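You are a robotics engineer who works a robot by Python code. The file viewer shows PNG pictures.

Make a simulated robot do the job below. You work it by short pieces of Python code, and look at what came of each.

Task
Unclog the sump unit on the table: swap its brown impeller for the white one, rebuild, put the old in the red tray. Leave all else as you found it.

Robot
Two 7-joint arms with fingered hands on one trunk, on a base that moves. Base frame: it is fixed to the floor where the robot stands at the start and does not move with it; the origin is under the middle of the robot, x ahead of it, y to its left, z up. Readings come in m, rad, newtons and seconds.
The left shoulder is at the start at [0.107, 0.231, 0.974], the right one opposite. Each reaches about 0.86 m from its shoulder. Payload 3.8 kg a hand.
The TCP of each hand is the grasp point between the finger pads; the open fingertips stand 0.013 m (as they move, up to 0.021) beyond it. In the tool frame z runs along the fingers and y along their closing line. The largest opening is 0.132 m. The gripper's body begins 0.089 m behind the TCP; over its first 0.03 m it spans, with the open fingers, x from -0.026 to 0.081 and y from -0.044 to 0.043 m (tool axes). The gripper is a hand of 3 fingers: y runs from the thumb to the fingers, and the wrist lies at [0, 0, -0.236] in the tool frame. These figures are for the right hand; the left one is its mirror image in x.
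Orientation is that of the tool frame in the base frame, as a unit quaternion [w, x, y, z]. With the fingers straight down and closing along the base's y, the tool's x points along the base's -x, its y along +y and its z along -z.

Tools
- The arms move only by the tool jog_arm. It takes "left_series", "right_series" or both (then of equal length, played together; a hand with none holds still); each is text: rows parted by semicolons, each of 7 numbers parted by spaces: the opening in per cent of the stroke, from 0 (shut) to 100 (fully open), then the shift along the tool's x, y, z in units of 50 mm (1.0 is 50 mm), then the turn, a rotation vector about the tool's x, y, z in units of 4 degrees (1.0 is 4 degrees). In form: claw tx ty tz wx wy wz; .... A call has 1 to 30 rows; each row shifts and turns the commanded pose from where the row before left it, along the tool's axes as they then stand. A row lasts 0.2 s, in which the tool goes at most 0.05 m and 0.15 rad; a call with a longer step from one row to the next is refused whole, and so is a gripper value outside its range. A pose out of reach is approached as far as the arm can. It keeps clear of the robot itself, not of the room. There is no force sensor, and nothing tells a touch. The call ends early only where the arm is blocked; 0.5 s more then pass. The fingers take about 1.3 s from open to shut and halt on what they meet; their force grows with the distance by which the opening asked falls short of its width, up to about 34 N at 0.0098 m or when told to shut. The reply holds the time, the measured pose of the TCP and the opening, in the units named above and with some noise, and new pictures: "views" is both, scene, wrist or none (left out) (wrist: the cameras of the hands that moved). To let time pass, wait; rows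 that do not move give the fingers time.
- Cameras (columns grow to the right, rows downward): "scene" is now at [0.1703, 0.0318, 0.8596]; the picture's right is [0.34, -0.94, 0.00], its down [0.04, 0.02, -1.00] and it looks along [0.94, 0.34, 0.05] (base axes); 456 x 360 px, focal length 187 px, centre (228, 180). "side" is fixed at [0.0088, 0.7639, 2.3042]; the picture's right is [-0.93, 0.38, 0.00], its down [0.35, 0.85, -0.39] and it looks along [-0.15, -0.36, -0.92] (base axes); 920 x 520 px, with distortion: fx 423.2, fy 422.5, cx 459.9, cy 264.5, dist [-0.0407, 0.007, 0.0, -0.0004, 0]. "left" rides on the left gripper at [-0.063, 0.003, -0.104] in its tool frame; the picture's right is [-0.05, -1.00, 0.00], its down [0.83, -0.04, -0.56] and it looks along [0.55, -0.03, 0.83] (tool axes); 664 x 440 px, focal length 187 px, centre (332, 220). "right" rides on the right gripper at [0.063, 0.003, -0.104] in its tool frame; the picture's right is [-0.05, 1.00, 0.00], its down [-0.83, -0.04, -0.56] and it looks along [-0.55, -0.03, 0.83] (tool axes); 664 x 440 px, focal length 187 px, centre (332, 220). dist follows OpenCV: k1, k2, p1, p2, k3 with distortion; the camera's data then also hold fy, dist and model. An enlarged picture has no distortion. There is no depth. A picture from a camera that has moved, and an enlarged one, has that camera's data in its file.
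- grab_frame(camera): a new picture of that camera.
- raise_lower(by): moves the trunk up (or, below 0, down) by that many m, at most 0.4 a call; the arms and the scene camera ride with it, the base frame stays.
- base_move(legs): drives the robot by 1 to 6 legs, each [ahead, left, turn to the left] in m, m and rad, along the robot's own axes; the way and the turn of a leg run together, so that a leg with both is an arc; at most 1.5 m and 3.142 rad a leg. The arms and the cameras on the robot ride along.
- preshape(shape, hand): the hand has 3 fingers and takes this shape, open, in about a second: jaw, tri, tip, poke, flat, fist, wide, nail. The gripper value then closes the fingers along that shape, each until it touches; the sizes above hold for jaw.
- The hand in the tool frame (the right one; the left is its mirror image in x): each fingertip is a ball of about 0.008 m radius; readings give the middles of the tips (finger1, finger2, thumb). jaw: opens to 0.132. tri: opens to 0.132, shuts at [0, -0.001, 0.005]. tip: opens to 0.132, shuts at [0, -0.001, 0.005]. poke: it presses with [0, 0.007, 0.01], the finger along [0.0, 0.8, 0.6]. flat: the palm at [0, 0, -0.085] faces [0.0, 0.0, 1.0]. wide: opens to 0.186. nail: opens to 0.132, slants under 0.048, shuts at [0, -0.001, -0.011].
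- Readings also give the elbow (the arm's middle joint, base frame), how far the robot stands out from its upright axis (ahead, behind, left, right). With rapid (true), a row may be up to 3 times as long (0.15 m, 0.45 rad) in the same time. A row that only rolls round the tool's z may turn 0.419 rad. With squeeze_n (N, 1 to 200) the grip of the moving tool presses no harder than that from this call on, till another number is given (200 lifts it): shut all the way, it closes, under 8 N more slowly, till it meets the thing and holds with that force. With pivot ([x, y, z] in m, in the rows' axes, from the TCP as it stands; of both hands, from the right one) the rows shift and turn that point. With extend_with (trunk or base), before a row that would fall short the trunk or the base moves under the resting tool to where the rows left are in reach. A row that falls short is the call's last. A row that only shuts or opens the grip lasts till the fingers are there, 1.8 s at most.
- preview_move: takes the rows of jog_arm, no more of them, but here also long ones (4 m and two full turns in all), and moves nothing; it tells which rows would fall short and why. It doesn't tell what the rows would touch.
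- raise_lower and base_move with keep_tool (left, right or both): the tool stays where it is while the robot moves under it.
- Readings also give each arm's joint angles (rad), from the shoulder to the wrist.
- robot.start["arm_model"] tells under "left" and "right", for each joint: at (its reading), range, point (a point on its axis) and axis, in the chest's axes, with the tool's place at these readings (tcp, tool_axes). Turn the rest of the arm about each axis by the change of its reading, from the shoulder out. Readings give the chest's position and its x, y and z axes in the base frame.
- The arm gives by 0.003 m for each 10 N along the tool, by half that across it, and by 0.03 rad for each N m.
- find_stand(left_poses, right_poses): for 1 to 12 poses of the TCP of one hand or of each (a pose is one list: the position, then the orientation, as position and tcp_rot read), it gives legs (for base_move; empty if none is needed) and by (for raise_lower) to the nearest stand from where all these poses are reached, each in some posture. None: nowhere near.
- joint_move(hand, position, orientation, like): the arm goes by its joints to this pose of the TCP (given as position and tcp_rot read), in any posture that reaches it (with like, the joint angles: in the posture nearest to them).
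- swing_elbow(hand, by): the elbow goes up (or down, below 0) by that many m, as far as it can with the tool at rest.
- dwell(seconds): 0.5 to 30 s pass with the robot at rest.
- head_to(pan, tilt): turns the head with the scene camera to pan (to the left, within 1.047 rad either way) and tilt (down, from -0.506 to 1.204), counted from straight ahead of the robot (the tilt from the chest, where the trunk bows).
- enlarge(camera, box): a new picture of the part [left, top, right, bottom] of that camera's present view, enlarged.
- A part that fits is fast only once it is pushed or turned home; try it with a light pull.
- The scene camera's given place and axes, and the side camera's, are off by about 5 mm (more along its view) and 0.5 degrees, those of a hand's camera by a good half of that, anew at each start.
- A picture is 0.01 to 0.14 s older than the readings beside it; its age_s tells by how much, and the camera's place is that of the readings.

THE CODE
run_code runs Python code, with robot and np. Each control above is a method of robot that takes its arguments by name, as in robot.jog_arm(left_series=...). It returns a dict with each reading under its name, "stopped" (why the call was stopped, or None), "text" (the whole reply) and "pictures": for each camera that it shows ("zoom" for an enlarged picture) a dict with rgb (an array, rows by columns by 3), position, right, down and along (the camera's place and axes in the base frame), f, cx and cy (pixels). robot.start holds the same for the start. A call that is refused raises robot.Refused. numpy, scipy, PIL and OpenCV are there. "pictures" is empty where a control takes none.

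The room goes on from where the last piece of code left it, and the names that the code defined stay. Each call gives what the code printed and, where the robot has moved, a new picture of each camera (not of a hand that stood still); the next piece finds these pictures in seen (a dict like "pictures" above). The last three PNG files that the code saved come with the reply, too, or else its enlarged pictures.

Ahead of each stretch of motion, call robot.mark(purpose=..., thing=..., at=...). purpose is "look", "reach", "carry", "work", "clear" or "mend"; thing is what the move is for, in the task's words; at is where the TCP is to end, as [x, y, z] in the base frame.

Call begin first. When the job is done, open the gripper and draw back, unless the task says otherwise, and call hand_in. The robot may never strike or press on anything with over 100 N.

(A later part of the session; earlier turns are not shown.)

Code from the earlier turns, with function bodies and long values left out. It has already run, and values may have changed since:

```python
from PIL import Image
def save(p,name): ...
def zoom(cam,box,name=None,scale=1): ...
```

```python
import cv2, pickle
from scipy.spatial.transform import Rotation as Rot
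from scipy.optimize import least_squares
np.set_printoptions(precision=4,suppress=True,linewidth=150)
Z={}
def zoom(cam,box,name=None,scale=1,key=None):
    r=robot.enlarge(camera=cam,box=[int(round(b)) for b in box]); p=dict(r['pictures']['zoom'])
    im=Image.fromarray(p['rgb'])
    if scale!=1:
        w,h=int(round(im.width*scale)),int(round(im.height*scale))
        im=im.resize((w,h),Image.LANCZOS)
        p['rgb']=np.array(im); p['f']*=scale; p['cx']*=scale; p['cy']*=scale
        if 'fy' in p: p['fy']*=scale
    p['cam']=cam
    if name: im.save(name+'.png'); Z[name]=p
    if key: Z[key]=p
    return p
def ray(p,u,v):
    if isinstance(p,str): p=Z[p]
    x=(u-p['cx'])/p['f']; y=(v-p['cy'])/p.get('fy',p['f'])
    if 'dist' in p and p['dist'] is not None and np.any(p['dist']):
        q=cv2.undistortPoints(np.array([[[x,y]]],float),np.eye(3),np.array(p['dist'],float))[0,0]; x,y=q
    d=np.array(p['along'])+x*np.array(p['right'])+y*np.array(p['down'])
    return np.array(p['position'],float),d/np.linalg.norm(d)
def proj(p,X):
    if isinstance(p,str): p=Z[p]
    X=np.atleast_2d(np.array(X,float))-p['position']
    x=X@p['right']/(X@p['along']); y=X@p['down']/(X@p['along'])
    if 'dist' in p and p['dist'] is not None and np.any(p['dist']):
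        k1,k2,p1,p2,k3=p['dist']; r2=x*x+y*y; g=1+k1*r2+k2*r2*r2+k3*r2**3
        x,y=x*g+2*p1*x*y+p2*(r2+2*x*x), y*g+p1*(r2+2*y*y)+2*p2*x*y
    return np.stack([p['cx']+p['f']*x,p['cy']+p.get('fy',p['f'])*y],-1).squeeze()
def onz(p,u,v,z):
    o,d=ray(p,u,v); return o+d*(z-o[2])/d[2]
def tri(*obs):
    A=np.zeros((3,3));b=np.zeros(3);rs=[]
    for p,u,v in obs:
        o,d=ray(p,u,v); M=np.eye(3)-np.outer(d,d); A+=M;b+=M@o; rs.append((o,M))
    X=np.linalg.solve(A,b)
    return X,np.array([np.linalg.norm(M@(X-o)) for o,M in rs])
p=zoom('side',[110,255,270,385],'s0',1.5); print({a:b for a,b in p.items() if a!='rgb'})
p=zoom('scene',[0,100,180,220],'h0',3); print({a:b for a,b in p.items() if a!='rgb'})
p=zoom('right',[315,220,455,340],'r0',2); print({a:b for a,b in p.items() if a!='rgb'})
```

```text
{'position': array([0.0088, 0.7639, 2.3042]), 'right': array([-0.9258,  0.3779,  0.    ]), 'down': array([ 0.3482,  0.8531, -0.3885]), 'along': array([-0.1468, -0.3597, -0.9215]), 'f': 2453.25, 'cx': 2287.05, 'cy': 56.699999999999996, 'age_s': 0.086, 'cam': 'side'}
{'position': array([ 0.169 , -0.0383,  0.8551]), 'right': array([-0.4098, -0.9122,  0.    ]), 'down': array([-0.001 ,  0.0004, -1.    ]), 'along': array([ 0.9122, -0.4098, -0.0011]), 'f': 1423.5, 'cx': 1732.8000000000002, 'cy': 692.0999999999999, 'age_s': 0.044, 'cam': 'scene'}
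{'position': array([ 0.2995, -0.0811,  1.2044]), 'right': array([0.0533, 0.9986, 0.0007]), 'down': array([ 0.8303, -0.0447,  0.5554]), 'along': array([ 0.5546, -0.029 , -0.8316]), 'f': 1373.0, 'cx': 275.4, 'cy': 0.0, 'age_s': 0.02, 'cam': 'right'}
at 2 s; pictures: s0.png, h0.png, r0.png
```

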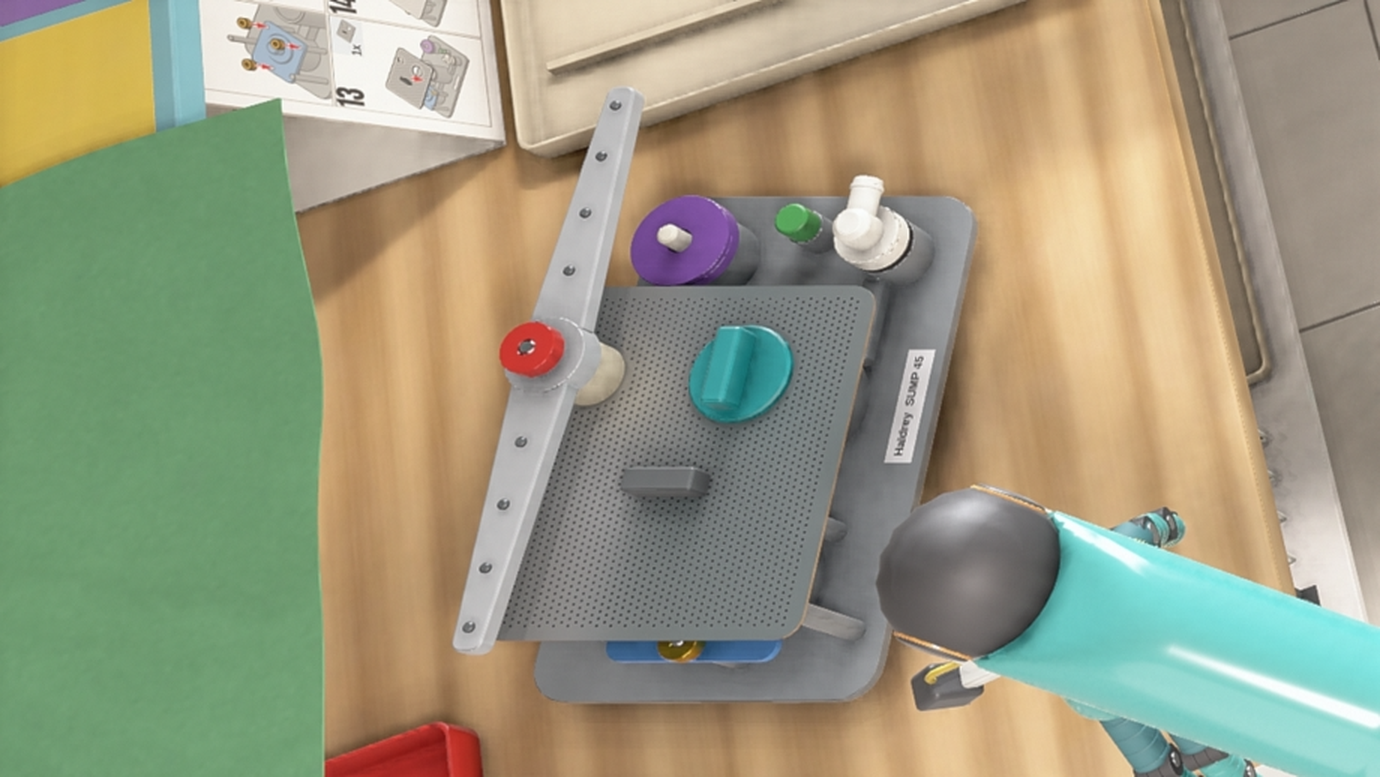

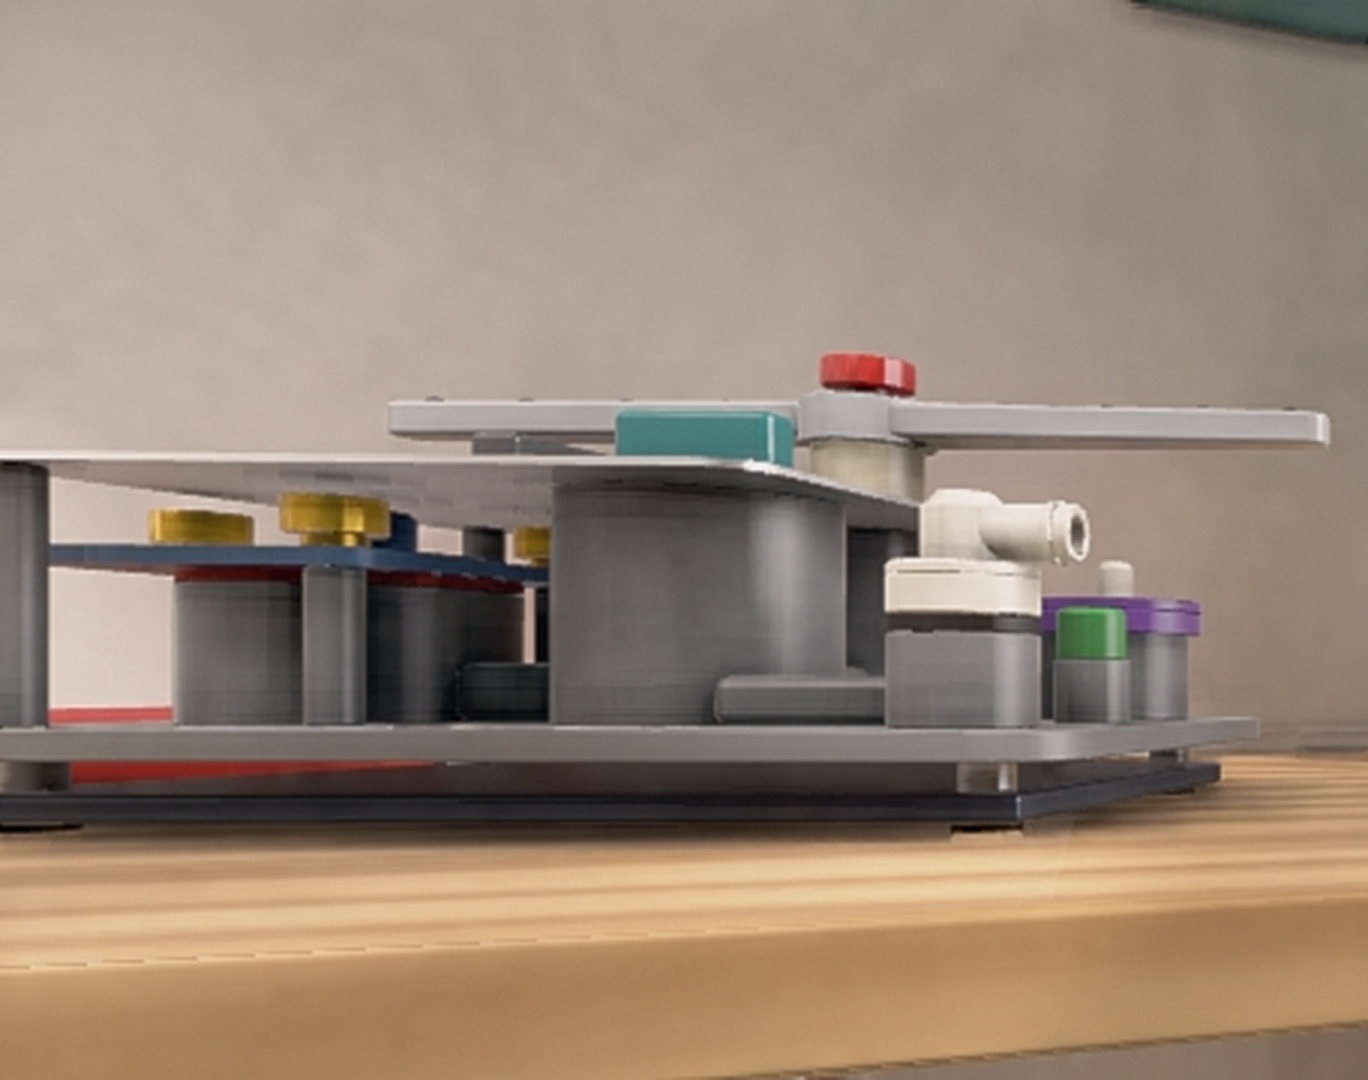

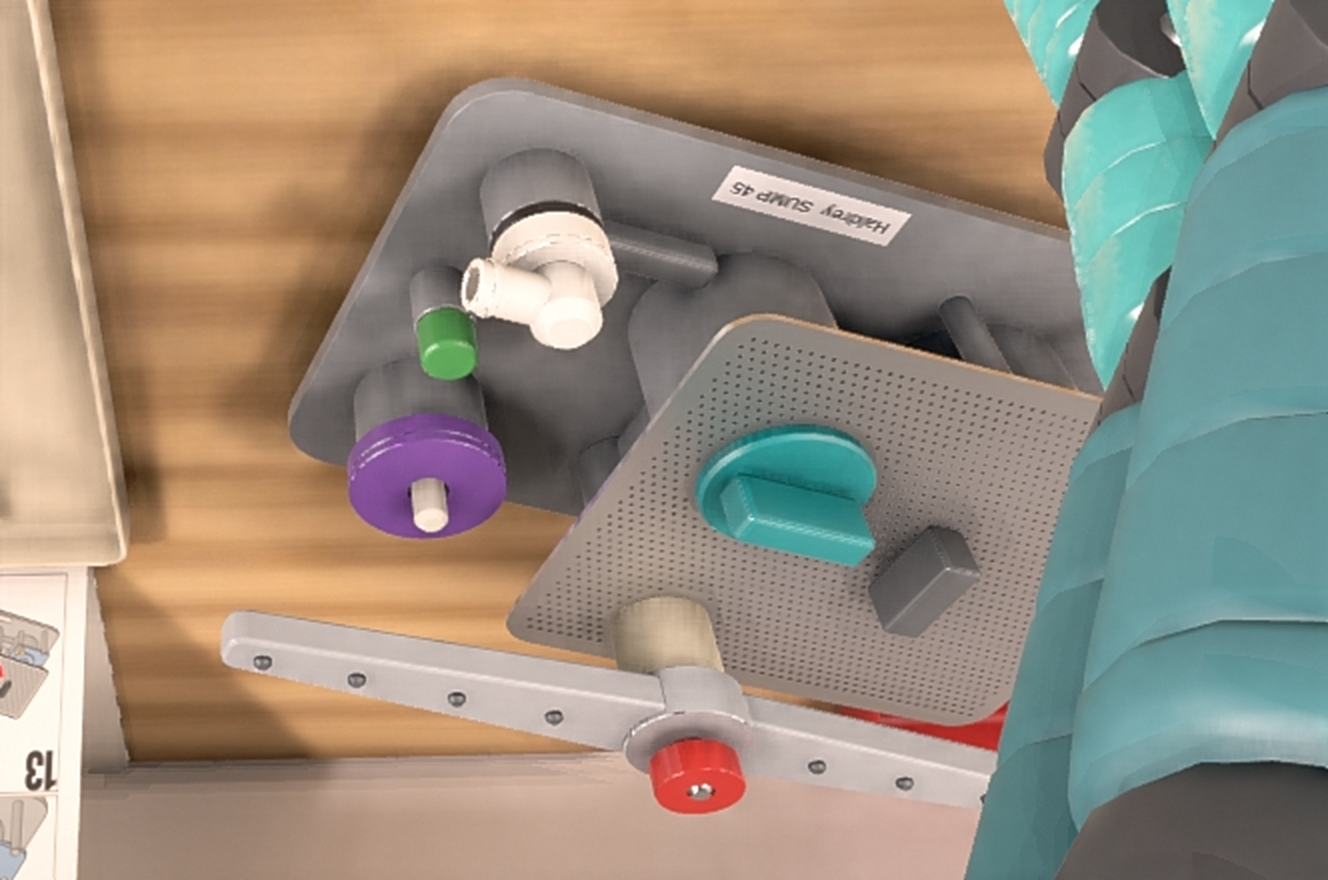

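```python
L={'stud':[('s0',526,347),('r0',701,791),('h0',868,356)],
'h1':[('s0',615,105),('r0',263,662),('h0',1287,408)],
'h2':[('s0',601,156),('r0',357,680),('h0',1197,406)],
'h3':[('s0',585,213),('r0',457,699),('h0',1106,405)],
'h4':[('s0',569,271),('r0',554,717)],
'h5':[('s0',521,442),('r0',817,767)],
'h6':[('s0',503,505),('r0',905,783)],
'h8':[('s0',469,627),('h0',434,398)],
'float':[('s0',668,235),('r0',431,519),('h0',1117,562)],
'green':[('s0',792,219),('r0',448,360),('h0',1092,608)],
'elbow':[('s0',851,226),('r0',566,327),('h0',962,490)],
'l1':[('s0',913,350),('r0',712,199)],'l2':[('s0',935,350),('r0',734,166)],'l3':[('s0',911,462),('r0',911,213)],'l4':[('s0',885,462),('r0',887,245)]}
for k,o in L.items():
    print(k,*tri(*o), '|', tri(*o[:2])[0], tri(*o[1:])[0] if len(o)>2 else '')
Z['side0']=robot.start['pictures']['side'];Z['scene0']=robot.start['pictures']['scene'];Z['right0']=robot.start['pictures']['right'];Z['left0']=robot.start['pictures']['left']
Z['scene1']=seen['scene']
zoom('side',[0,80,300,520],'s1',1.7)
zoom('scene',[0,0,456,360],'h1',2.5)
zoom('right',[0,0,664,440],'r1',2)
```

```text
stud [0.7748 0.0358 0.9756] [0.0015 0.0031 0.0023] | [0.7781 0.0346 0.9717] [0.7684 0.0345 0.9761]
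h1 [ 0.7186 -0.1055  0.9589] [0.0011 0.0025 0.0019] | [ 0.7215 -0.1076  0.9553] [ 0.7151 -0.1053  0.9591]
h2 [ 0.7303 -0.0753  0.9591] [0.0011 0.0028 0.0023] | [ 0.7333 -0.0776  0.9554] [ 0.7266 -0.0753  0.9594]
h3 [ 0.7436 -0.0434  0.959 ] [0.0013 0.0024 0.0017] | [ 0.7465 -0.0448  0.9554] [ 0.739  -0.0439  0.9596]
h4 [ 0.7596 -0.0121  0.9553] [0.0003 0.0003] | [ 0.7596 -0.0121  0.9553] 
h5 [0.7967 0.0811 0.9556] [0.0005 0.0005] | [0.7967 0.0811 0.9556] 
h6 [0.8101 0.1141 0.9554] [0.0007 0.0007] | [0.8101 0.1141 0.9554] 
h8 [0.8317 0.1787 0.9613] [0.0007 0.0007] | [0.8317 0.1787 0.9613] 
float [ 0.7314 -0.0464  0.8999] [0.0018 0.0025 0.0018] | [ 0.735  -0.0477  0.895 ] [ 0.7263 -0.0472  0.9012]
green [ 0.6699 -0.039   0.8803] [0.0013 0.0024 0.0017] | [ 0.6728 -0.0405  0.8759] [ 0.6667 -0.0395  0.8812]
elbow [ 0.6242 -0.0056  0.9096] [0.0021 0.0033 0.0023] | [ 0.628  -0.0072  0.9036] [ 0.6203 -0.0069  0.9108]
l1 [0.6332 0.055  0.8422] [0. 0.] | [0.6332 0.055  0.8422] 
l2 [0.6198 0.0606 0.8419] [0.001 0.001] | [0.6198 0.0606 0.8419] 
l3 [0.6452 0.1259 0.8424] [0.0013 0.0013] | [0.6452 0.1259 0.8424] 
l4 [0.6597 0.1201 0.8429] [0.0012 0.0012] | [0.6597 0.1201 0.8429]
at 2 s; pictures: s1.png, h1.png, r1.png
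```

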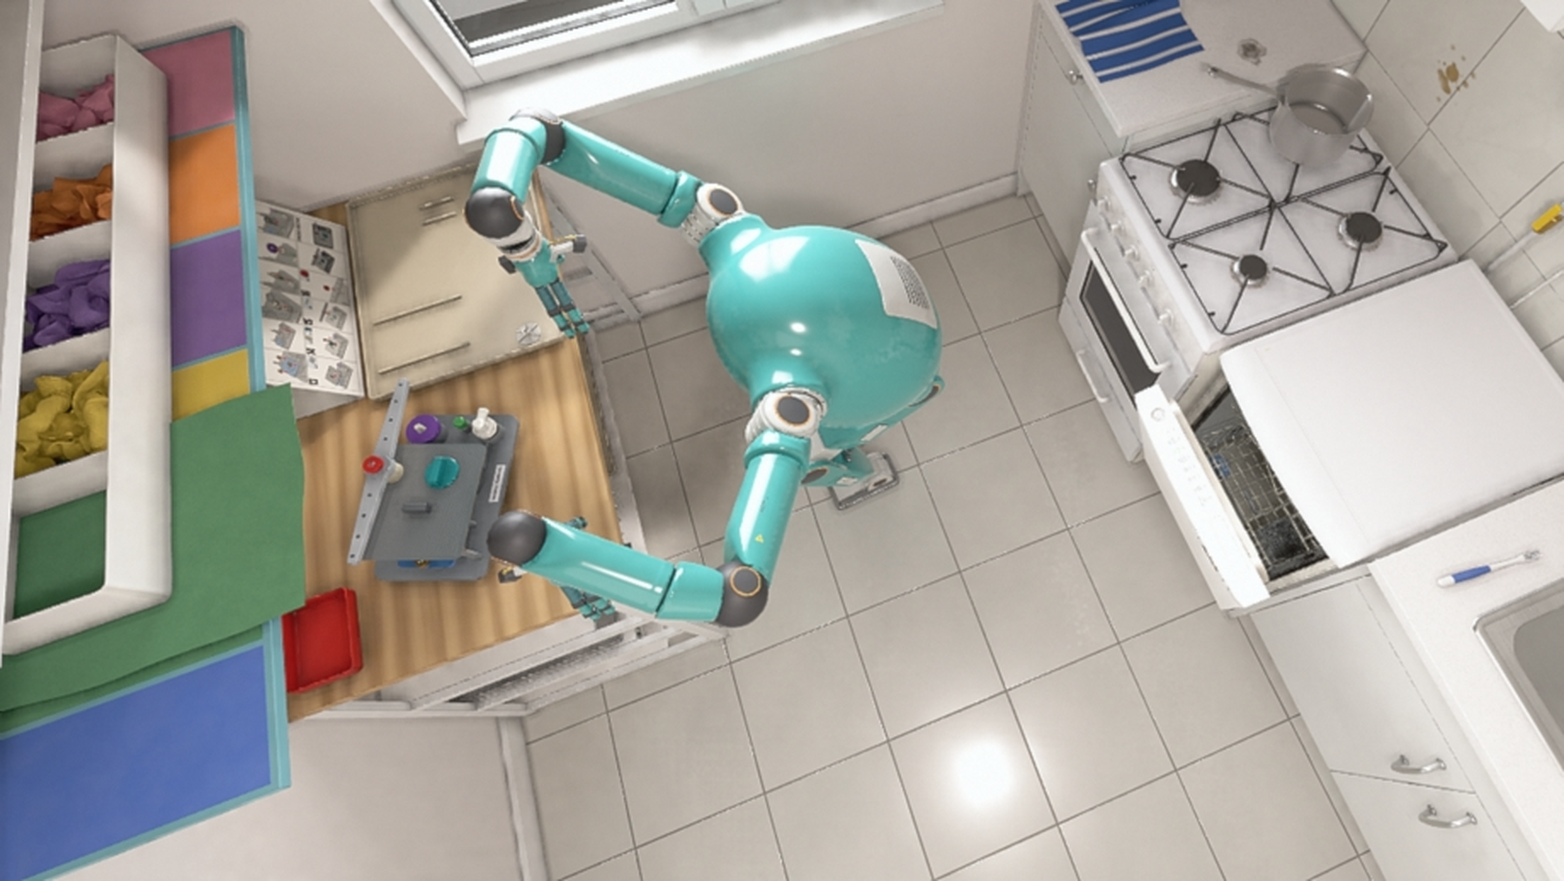

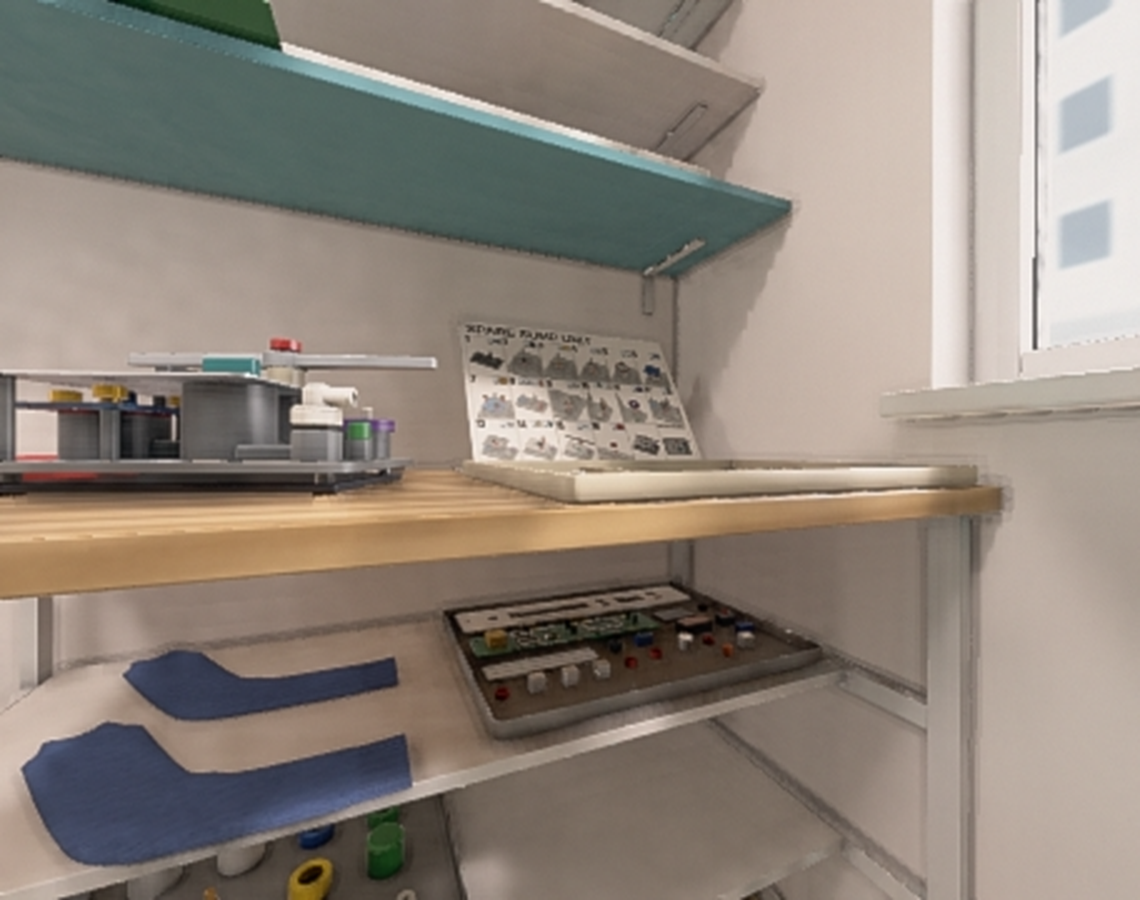

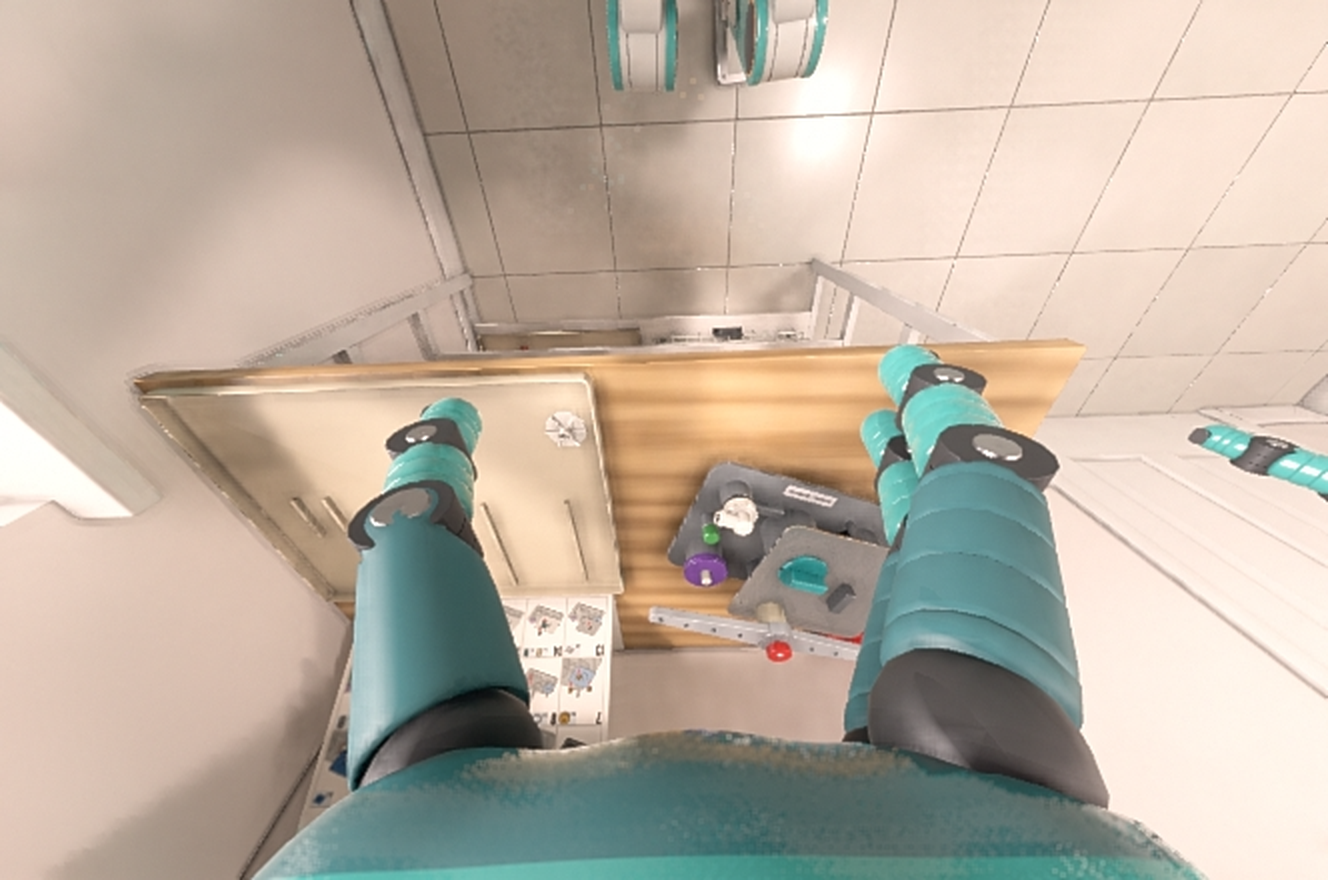

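```python
L={'shelfR':[('s1',243,28),('h1',793,203)],
'shelfL':[('s1',290,788),('scene0',157,87)],
'tabFL':[('r1',1085,347),('scene0',126,210),('left0',327,141)],
'tabFR':[('r1',133,380),('h1',1003,487)],
'greenA':[('s1',290,385),('scene0',294,37)],
'greenB':[('s1',305,605),('scene0',193,63)],
'trayFL':[('r1',592,377),('h1',577,475),('s1',575,335)],
'trayBL':[('r1',622,592),('h1',462,461),('s1',368,398)],
'trayFR':[('r1',139,393),('h1',977,466)],
'imp':[('r1',563,432),('s1',527,331)],
'rib1a':[('r1',568,500),('s1',468,343)],'rib1b':[('r1',585,580),('s1',379,371)],
'rib2a':[('r1',487,503),('s1',460,296)],'rib2b':[('r1',517,583),('s1',374,322)],
'rib3a':[('r1',327,498),('s1',455,213)],
'rib4a':[('r1',295,498),('s1',453,197)],'rib4b':[('r1',321,534),('s1',420,207)],
'sill':[('h1',882,396),('r1',128,516),('s1',457,127)],
}
for k,o in L.items():
    print(k,*tri(*o))
for u,v in [(340,587),(356,590),(362,670),(290,692),(284,612)]: print('red',onz('s1',u,v,0.84))
for u,v in [(345,203),(540,160)]: print('tray',onz('s1',u,v,0.835))
```

```text
shelfR [ 0.7223 -0.687   1.2597] [0.0016 0.0016]
shelfL [0.7503 0.5499 1.2593] [0.0065 0.0065]
tabFL [0.4626 0.3597 0.8166] [0.001  0.002  0.0025]
tabFR [ 0.4464 -0.691   0.8134] [0.0002 0.0002]
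greenA [0.6956 0.0359 1.2715] [0.0044 0.0044]
greenB [0.6999 0.3536 1.2785] [0.0033 0.0033]
trayFL [ 0.4515 -0.1655  0.8374] [0.0078 0.0044 0.0075]
trayBL [ 0.8437 -0.1756  0.837 ] [0.005  0.004  0.0027]
trayFR [ 0.4537 -0.6584  0.8375] [0.0019 0.0019]
imp [ 0.5394 -0.2177  0.8176] [0.0004 0.0004]
rib1a [ 0.656  -0.2367  0.8137] [0.002 0.002]
rib1b [ 0.8306 -0.241   0.8167] [0.0006 0.0006]
rib2a [ 0.6545 -0.3522  0.8139] [0.0018 0.0018]
rib2b [ 0.8227 -0.3513  0.8239] [0.001 0.001]
rib3a [ 0.6315 -0.567   0.8149] [0.0017 0.0017]
rib4a [ 0.6282 -0.6096  0.8163] [0.0018 0.0018]
rib4b [ 0.6982 -0.6101  0.8181] [0.0028 0.0028]
sill [ 0.5555 -0.6703  0.9244] [0.009  0.0083 0.0142]
red [0.933  0.1745 0.84  ]
red [0.9074 0.1905 0.84  ]
red [0.9129 0.3314 0.84  ]
red [1.0294 0.3214 0.84  ]
red [1.0282 0.1816 0.84  ]
tray [ 0.8405 -0.6634  0.835 ]
tray [ 0.4272 -0.6172  0.835 ]
at 2 s; pictures: none, as the robot has not moved
```

```python
zoom('scene',[260,55,336,115],'h2',2.5)
zoom('side',[60,75,140,135],'s2',1.4)
zoom('side',[205,310,375,410],'s3',1.4)
```

```text
at 2 s; pictures: h2.png, s2.png, s3.png
```

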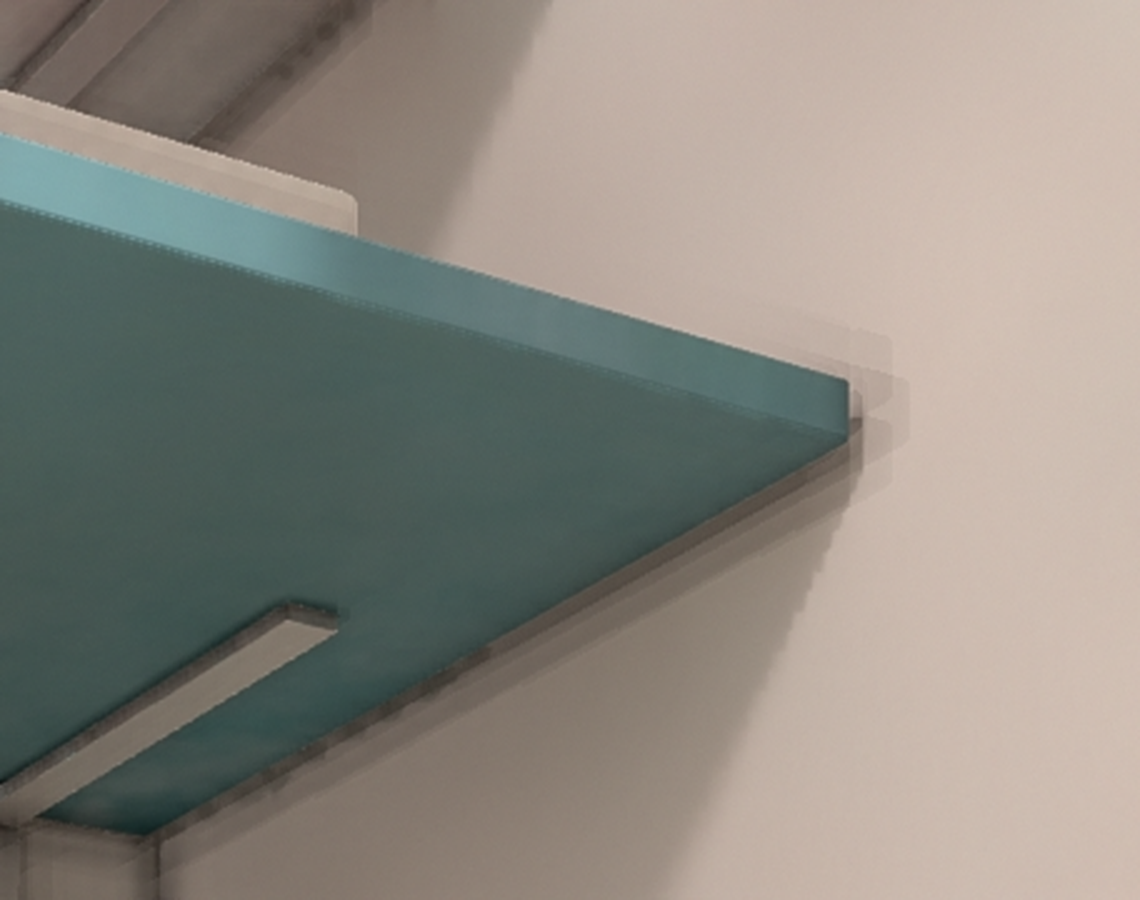

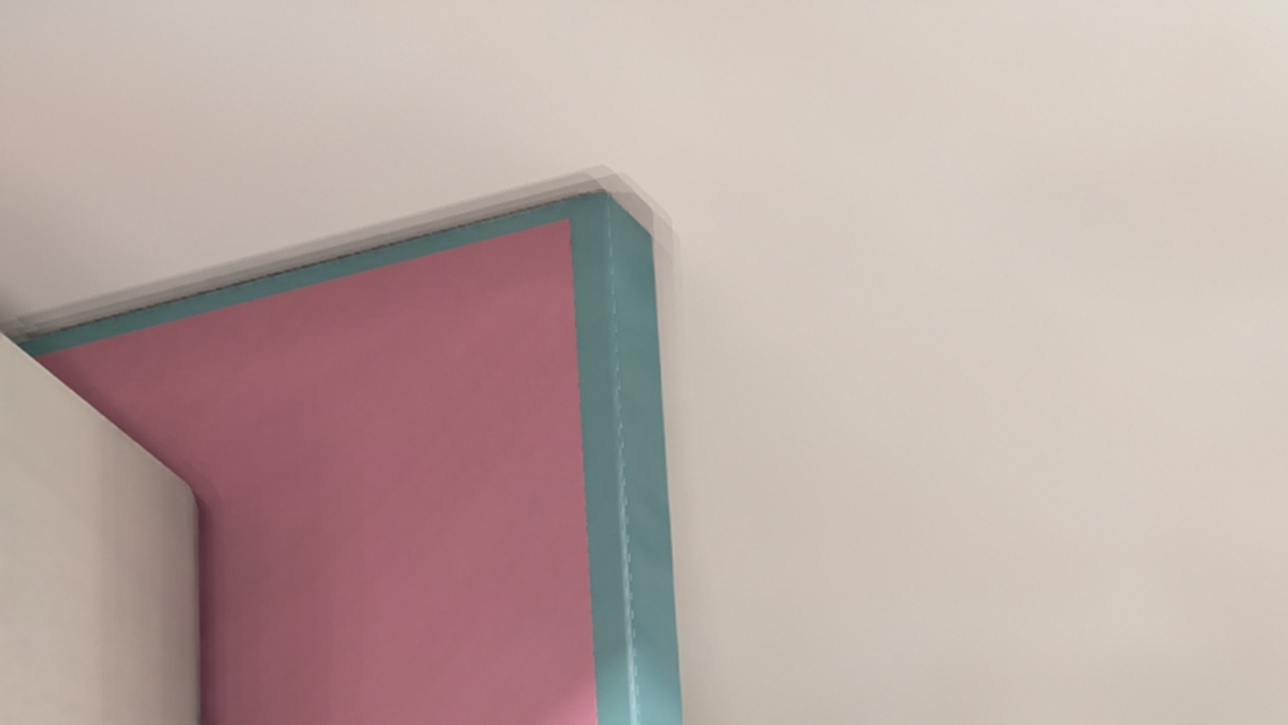

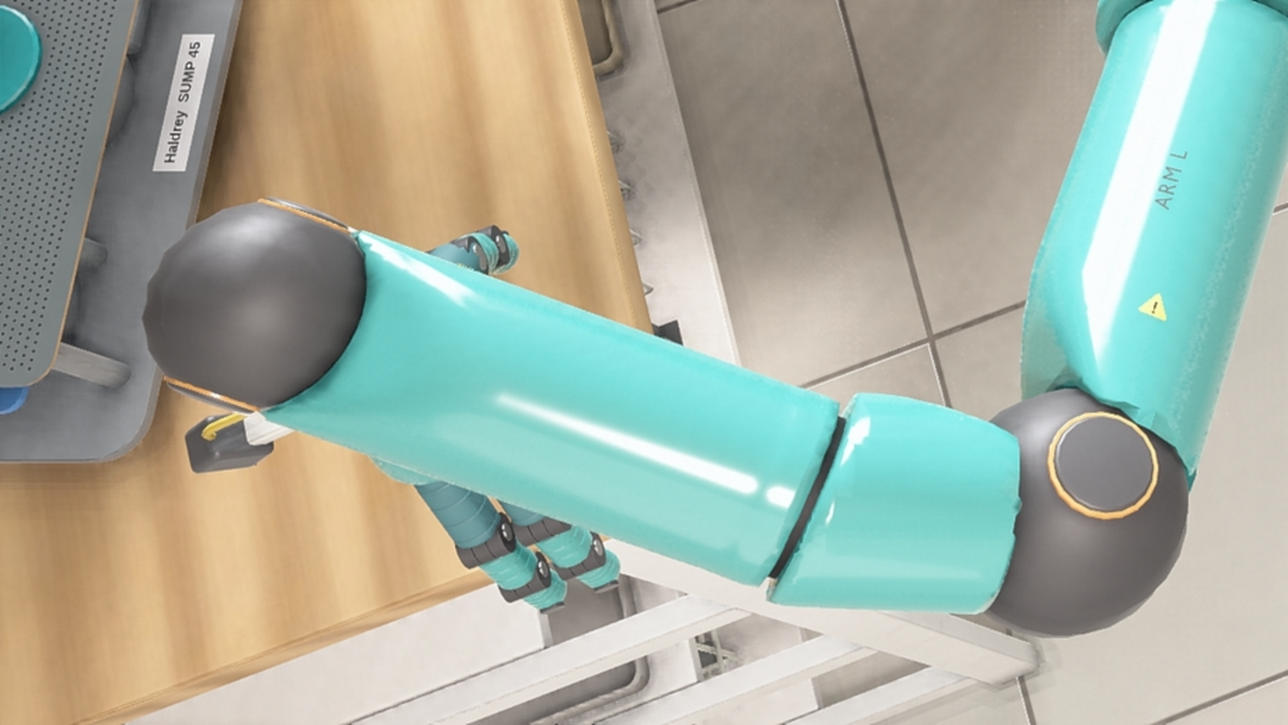

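```python
print(tri(('h2',848,380),('s2',607,190)), tri(('h2',848,440),('s2',653,238)))
for z in (1.245,1.25):
  print(z,[onz('h1',u,v,z) for u,v in [(793,210),(500,125),(280,68),(100,22)]])
  print([onz('s1',u,v,z) for u,v in [(245,35),(266,385),(290,786)]])
W=np.array([0.4578,0.3518,1.0024+0.236])
print(proj('s3',W))
def angdist(p,uv,X):
    o,d=ray(p,*uv); v=X-o; return np.linalg.norm(v-(v@d)*d)
for uv in [(143,320),(255,203),(240,411),(366,290)]: print(angdist('s3',uv,W))
print(proj('s3',[0.2363,0.4982,1.1021]))
```

```text
(array([ 0.7279, -0.6897,  1.2665]), array([0.0017, 0.0017])) (array([ 0.728 , -0.6891,  1.2497]), array([0.0021, 0.0021]))
1.245 [array([ 0.716 , -0.6821,  1.245 ]), array([ 0.7171, -0.1923,  1.245 ]), array([0.7274, 0.0358, 1.245 ]), array([0.7346, 0.1776, 1.245 ])]
[array([ 0.7312, -0.6878,  1.245 ]), array([0.7449, 0.0095, 1.245 ]), array([0.7556, 0.5507, 1.245 ])]
1.25 [array([ 0.723 , -0.6903,  1.25  ]), array([ 0.7241, -0.1943,  1.25  ]), array([0.7346, 0.0367, 1.25  ]), array([0.7419, 0.1803, 1.25  ])]
[array([ 0.7278, -0.6809,  1.25  ]), array([0.7414, 0.0131, 1.25  ]), array([0.7521, 0.5517, 1.25  ])]
[256.937  291.2424]
0.03573897184394324
0.03118822286464426
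0.04149008236716932
0.03499971463984277
[1064.9806  492.7157]
at 2 s; pictures: none, as the robot has not moved
```

```python
# teal handle top corners, plate handle top corners
L={'tealA':[('s0',722,327),('r0',722,531)],'tealB':[('s0',742,327),('r0',738,511)],'tealC':[('s0',725,403),('r0',872,541)],'tealD':[('s0',703,403),('r0',858,564)],
'phA':[('s0',628,467),('r0',886,629)],'phB':[('s0',697,467),('r0',951,567)],'phC':[('s0',693,487),('r0',978,573)],'phD':[('s0',623,487),('r0',915,637)],
'nutL':[('s0',678,641),('h0',200,510)],
}
for k,o in L.items(): print(k,*tri(*o))
for z in (0.915,0.92):
    print(z,'teal disc',onz('s0',741,374,z+0.003),onz('r0',786,485,z+0.003))
    print('sleeve',onz('s0',595,374,z),onz('r0',660,630,z))
    print('plate corner',onz('s0',878,286,z),onz('r0',745,309,z),onz('s0',799,640,z),onz('r0',499,635,z))
print('knee',[onz('r1',640,90,z) for z in (0.3,0.4,0.5)])
def Rdown(az=0,tilt=0,taz=None):
    """tool pointing down; tool y = base y turned by az(deg); tilt: wrist leans back along -(cos,sin)(taz)"""
    R0=np.array([[-1,0,0],[0,1,0],[0,0,-1.]]).T
    R=Rot.from_euler('z',az,degrees=True).as_matrix()@R0
    if taz is None: taz=az
    ax=np.array([np.sin(np.radians(taz)),-np.cos(np.radians(taz)),0])
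    return Rot.from_rotvec(ax*np.radians(tilt)).as_matrix()@R
def q_of(R):
    x,y,z,w=Rot.from_matrix(R).as_quat(); return [float(w),float(x),float(y),float(z)]
def R_of(q): return Rot.from_quat([q[1],q[2],q[3],q[0]]).as_matrix()
print(Rdown(0,20))
def P(p,R): return [float(a) for a in p]+q_of(R)
rp=[P([0.776,0.035,0.97],Rdown(0,20)),P([0.776,0.035,1.0],Rdown(0,20)),P([0.75,0.11,1.0],Rdown(-22,20)),P([0.77,0.2,0.9],Rdown(0,0)),P([0.80,0.12,0.9],Rdown(0,0)),P([0.75,0.16,0.86],Rdown(0,0)),P([0.54,-0.218,0.83],Rdown(0,0)),P([0.74,-0.3,0.84],Rdown(0,20))]
lp=[P([0.75,0.16,0.86],Rdown(0,0)),P([0.96,0.25,0.84],Rdown(0,10))]
print(robot.find_stand(left_poses=lp,right_poses=rp)['text'])
print(robot.find_stand(right_poses=rp)['text'])
```

```text
tealA [0.6953 0.0423 0.9311] [0. 0.]
tealB [0.685  0.0463 0.9309] [0.0003 0.0003]
tealC [0.6993 0.0901 0.9337] [0.0001 0.0001]
tealD [0.7096 0.0867 0.9354] [0.0004 0.0004]
phA [0.7567 0.1064 0.9301] [0.0009 0.0009]
phB [0.7207 0.1209 0.9304] [0.0005 0.0005]
phC [0.7251 0.1312 0.9297] [0.0001 0.0001]
phD [0.7608 0.1171 0.9307] [0.0006 0.0006]
nutL [0.7552 0.2089 0.9104] [0.0008 0.0008]
0.915 teal disc [0.6959 0.0685 0.918 ] [0.6908 0.0662 0.918 ]
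sleeve [0.7762 0.0348 0.915 ] [0.7766 0.0345 0.915 ]
plate corner [0.6143 0.043  0.915 ] [0.6107 0.0428 0.915 ] [0.6905 0.2349 0.915 ] [ 0.7766 -0.0242  0.915 ]
0.92 teal disc [0.6934 0.071  0.923 ] [0.6839 0.0636 0.923 ]
sleeve [0.7734 0.0374 0.92  ] [0.7684 0.0325 0.92  ]
plate corner [0.6121 0.0456 0.92  ] [0.6054 0.0407 0.92  ] [0.6881 0.2368 0.92  ] [ 0.7683 -0.0252  0.92  ]
knee [array([ 0.1489, -0.1154,  0.3   ]), array([ 0.1655, -0.1116,  0.4   ]), array([ 0.1822, -0.1078,  0.5   ])]
[[-0.9397  0.      0.342 ]
 [ 0.      1.      0.    ]
 [-0.342   0.     -0.9397]]
legs: [[0.3, 0.075, 0.0]]
by: 0.2
legs: [[0.225, 0.15, 0.0], [0.0, 0.0, 0.262]]
by: 0.0
at 2 s; pictures: scene, side
```

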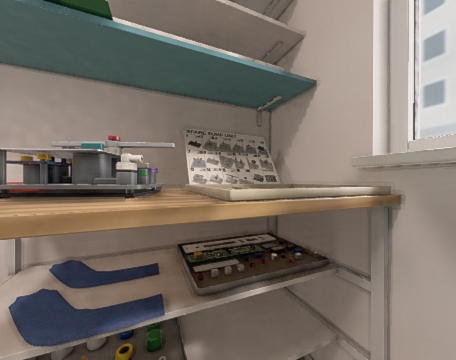

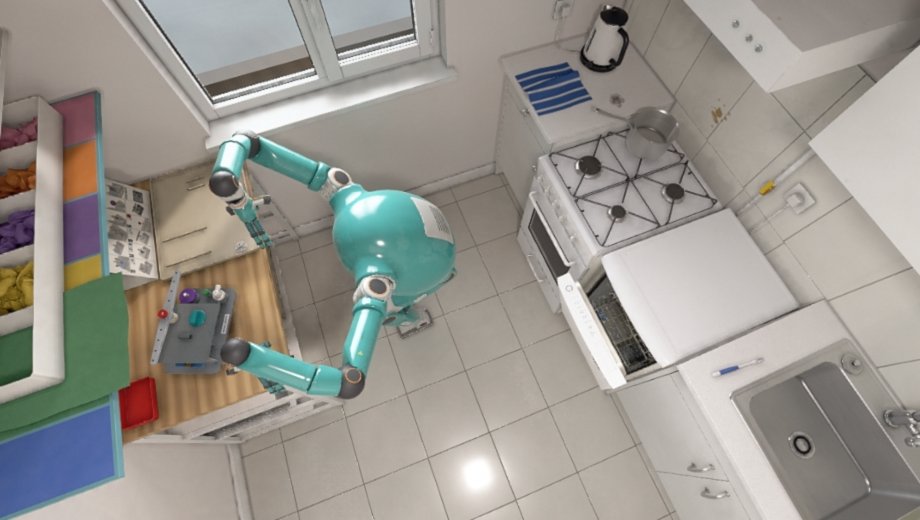

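```python
robot.mark(purpose='reach',thing='red nut of the sump unit',at=[0.776,0.035,0.97])
r=robot.raise_lower(by=0.15,keep_tool='both'); print(r['text']); S=r
```

```text
t: 4.4
left_position: [0.4571, 0.3509, 1.0003]
left_tcp_rot: [-0.001, 0.0, 1.0, 0.001]
left_width: 0.132
left_shape: jaw
left_fingertips: [[-0.0118, 0.0736, 0.0044], [0.0121, 0.0736, 0.0048], [0.0002, -0.0751, 0.0038]]
left_joint angles: [2.379, 1.658, -1.794, 1.873, -1.211, 1.553, -0.923]
left_elbow: [0.202, 0.5076, 1.2326]
right_position: [0.3629, -0.0843, 1.0999]
right_tcp_rot: [0.0, 0.001, 1.0, 0.0]
right_width: 0.1318
right_shape: jaw
right_fingertips: [[0.0121, 0.0734, 0.0051], [-0.0127, 0.0743, 0.0051], [0.0002, -0.0749, 0.0042]]
right_joint angles: [2.492, 1.105, -1.365, 1.997, 2.21, -1.642, -0.103]
right_elbow: [0.3084, -0.3758, 1.2973]
trunk travel left (down, up): [-0.404, 0.078]
robot x, y, heading: [0.002, -0.0008, 0.005]
stands out: [0.545, 0.28, 0.585, 0.435]
chest position: [0.033, -0.0005, 1.1029]
chest axes: [[0.9169, 0.0, -0.3992], [0.0, 1.0, 0.0], [0.3992, 0.0, 0.9169]]
head pan, tilt: [-0.422, 0.002]
at 4 s; pictures: scene, side
```

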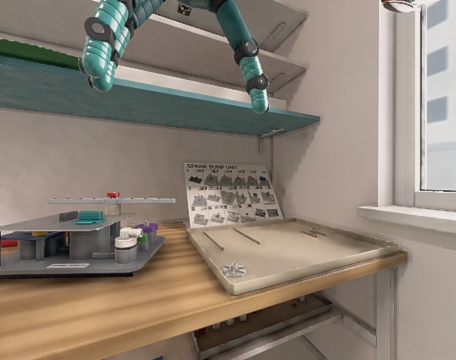

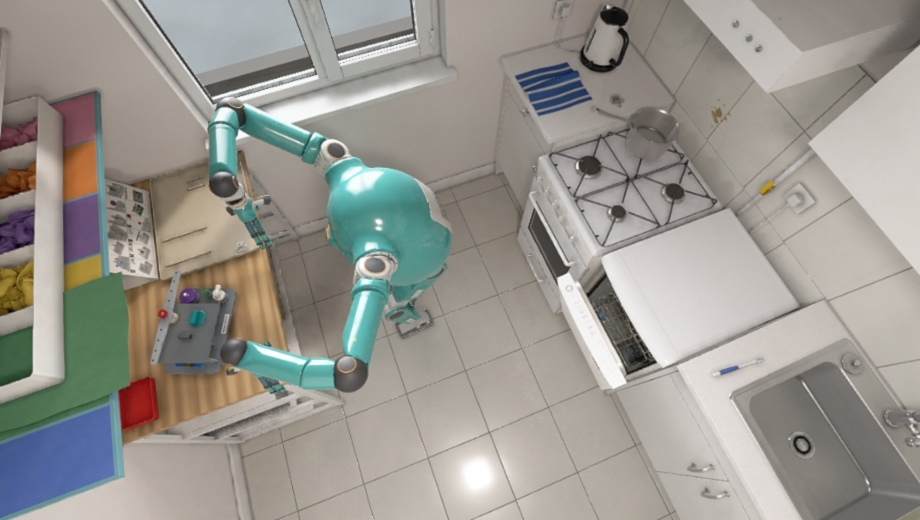

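```python
AM=robot.start['arm_model']
def fk_chest(side,q):
    m=AM[side]; R=np.eye(3); t=np.zeros(3); pts=[]; axs=[]
    for i in range(7):
        p=R@np.array(m['point'][i])+t; a=R@np.array(m['axis'][i]); a/=np.linalg.norm(a)
        pts.append(p); axs.append(a)
        Ri=Rot.from_rotvec(a*(q[i]-m['at'][i])).as_matrix()
        R=Ri@R; t=Ri@(t-p)+p
    return R@np.array(m['tcp'])+t, R@np.array(m['tool_axes']), np.array(pts), np.array(axs)
def chest_of(S):
    return np.array(S['chest position']), np.array(S['chest axes']).T
c,C=chest_of(S)
for side in ('left','right'):
    p,R,pts,_=fk_chest(side,S[side+'_joint angles'])
    print(side,c+C@p,S[side+'_position'],'\n',C@R,'\n',c+C@pts[3],S[side+'_elbow'],c+C@pts[1])
    print(C@fk_chest(side,S[side+'_joint angles'])[1].T)
zoom('scene',[0,180,180,290],'h3',3)
print(Z['h3']['position'])
zoom('scene',[205,245,265,290],'h4',2)
```

```text
left [0.4581 0.3502 1.001 ] [0.4571, 0.3509, 1.0003] 
 [[-0.3368  0.0002 -0.9416]
 [ 0.0007  1.     -0.0001]
 [ 0.9416 -0.0007 -0.3368]] 
 [0.2042 0.5081 1.2324] [0.202, 0.5076, 1.2326] [0.0777 0.2321 1.1201]
[[-0.9187  0.0006  0.395 ]
 [ 0.0005  1.     -0.0005]
 [-0.395  -0.0004 -0.9187]]
right [ 0.3628 -0.0852  1.0988] [0.3629, -0.0843, 1.0999] 
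 [[-0.3359  0.0024 -0.9419]
 [ 0.001   1.      0.0021]
 [ 0.9419 -0.0003 -0.3359]] 
 [ 0.3084 -0.3769  1.2962] [0.3084, -0.3758, 1.2973] [ 0.0766 -0.2325  1.1221]
[[-0.9183  0.0018  0.3958]
 [ 0.0023  1.      0.0007]
 [-0.3958  0.0015 -0.9184]]
[ 0.1844 -0.0383  1.0084]
at 4 s; pictures: h3.png, h4.png
```

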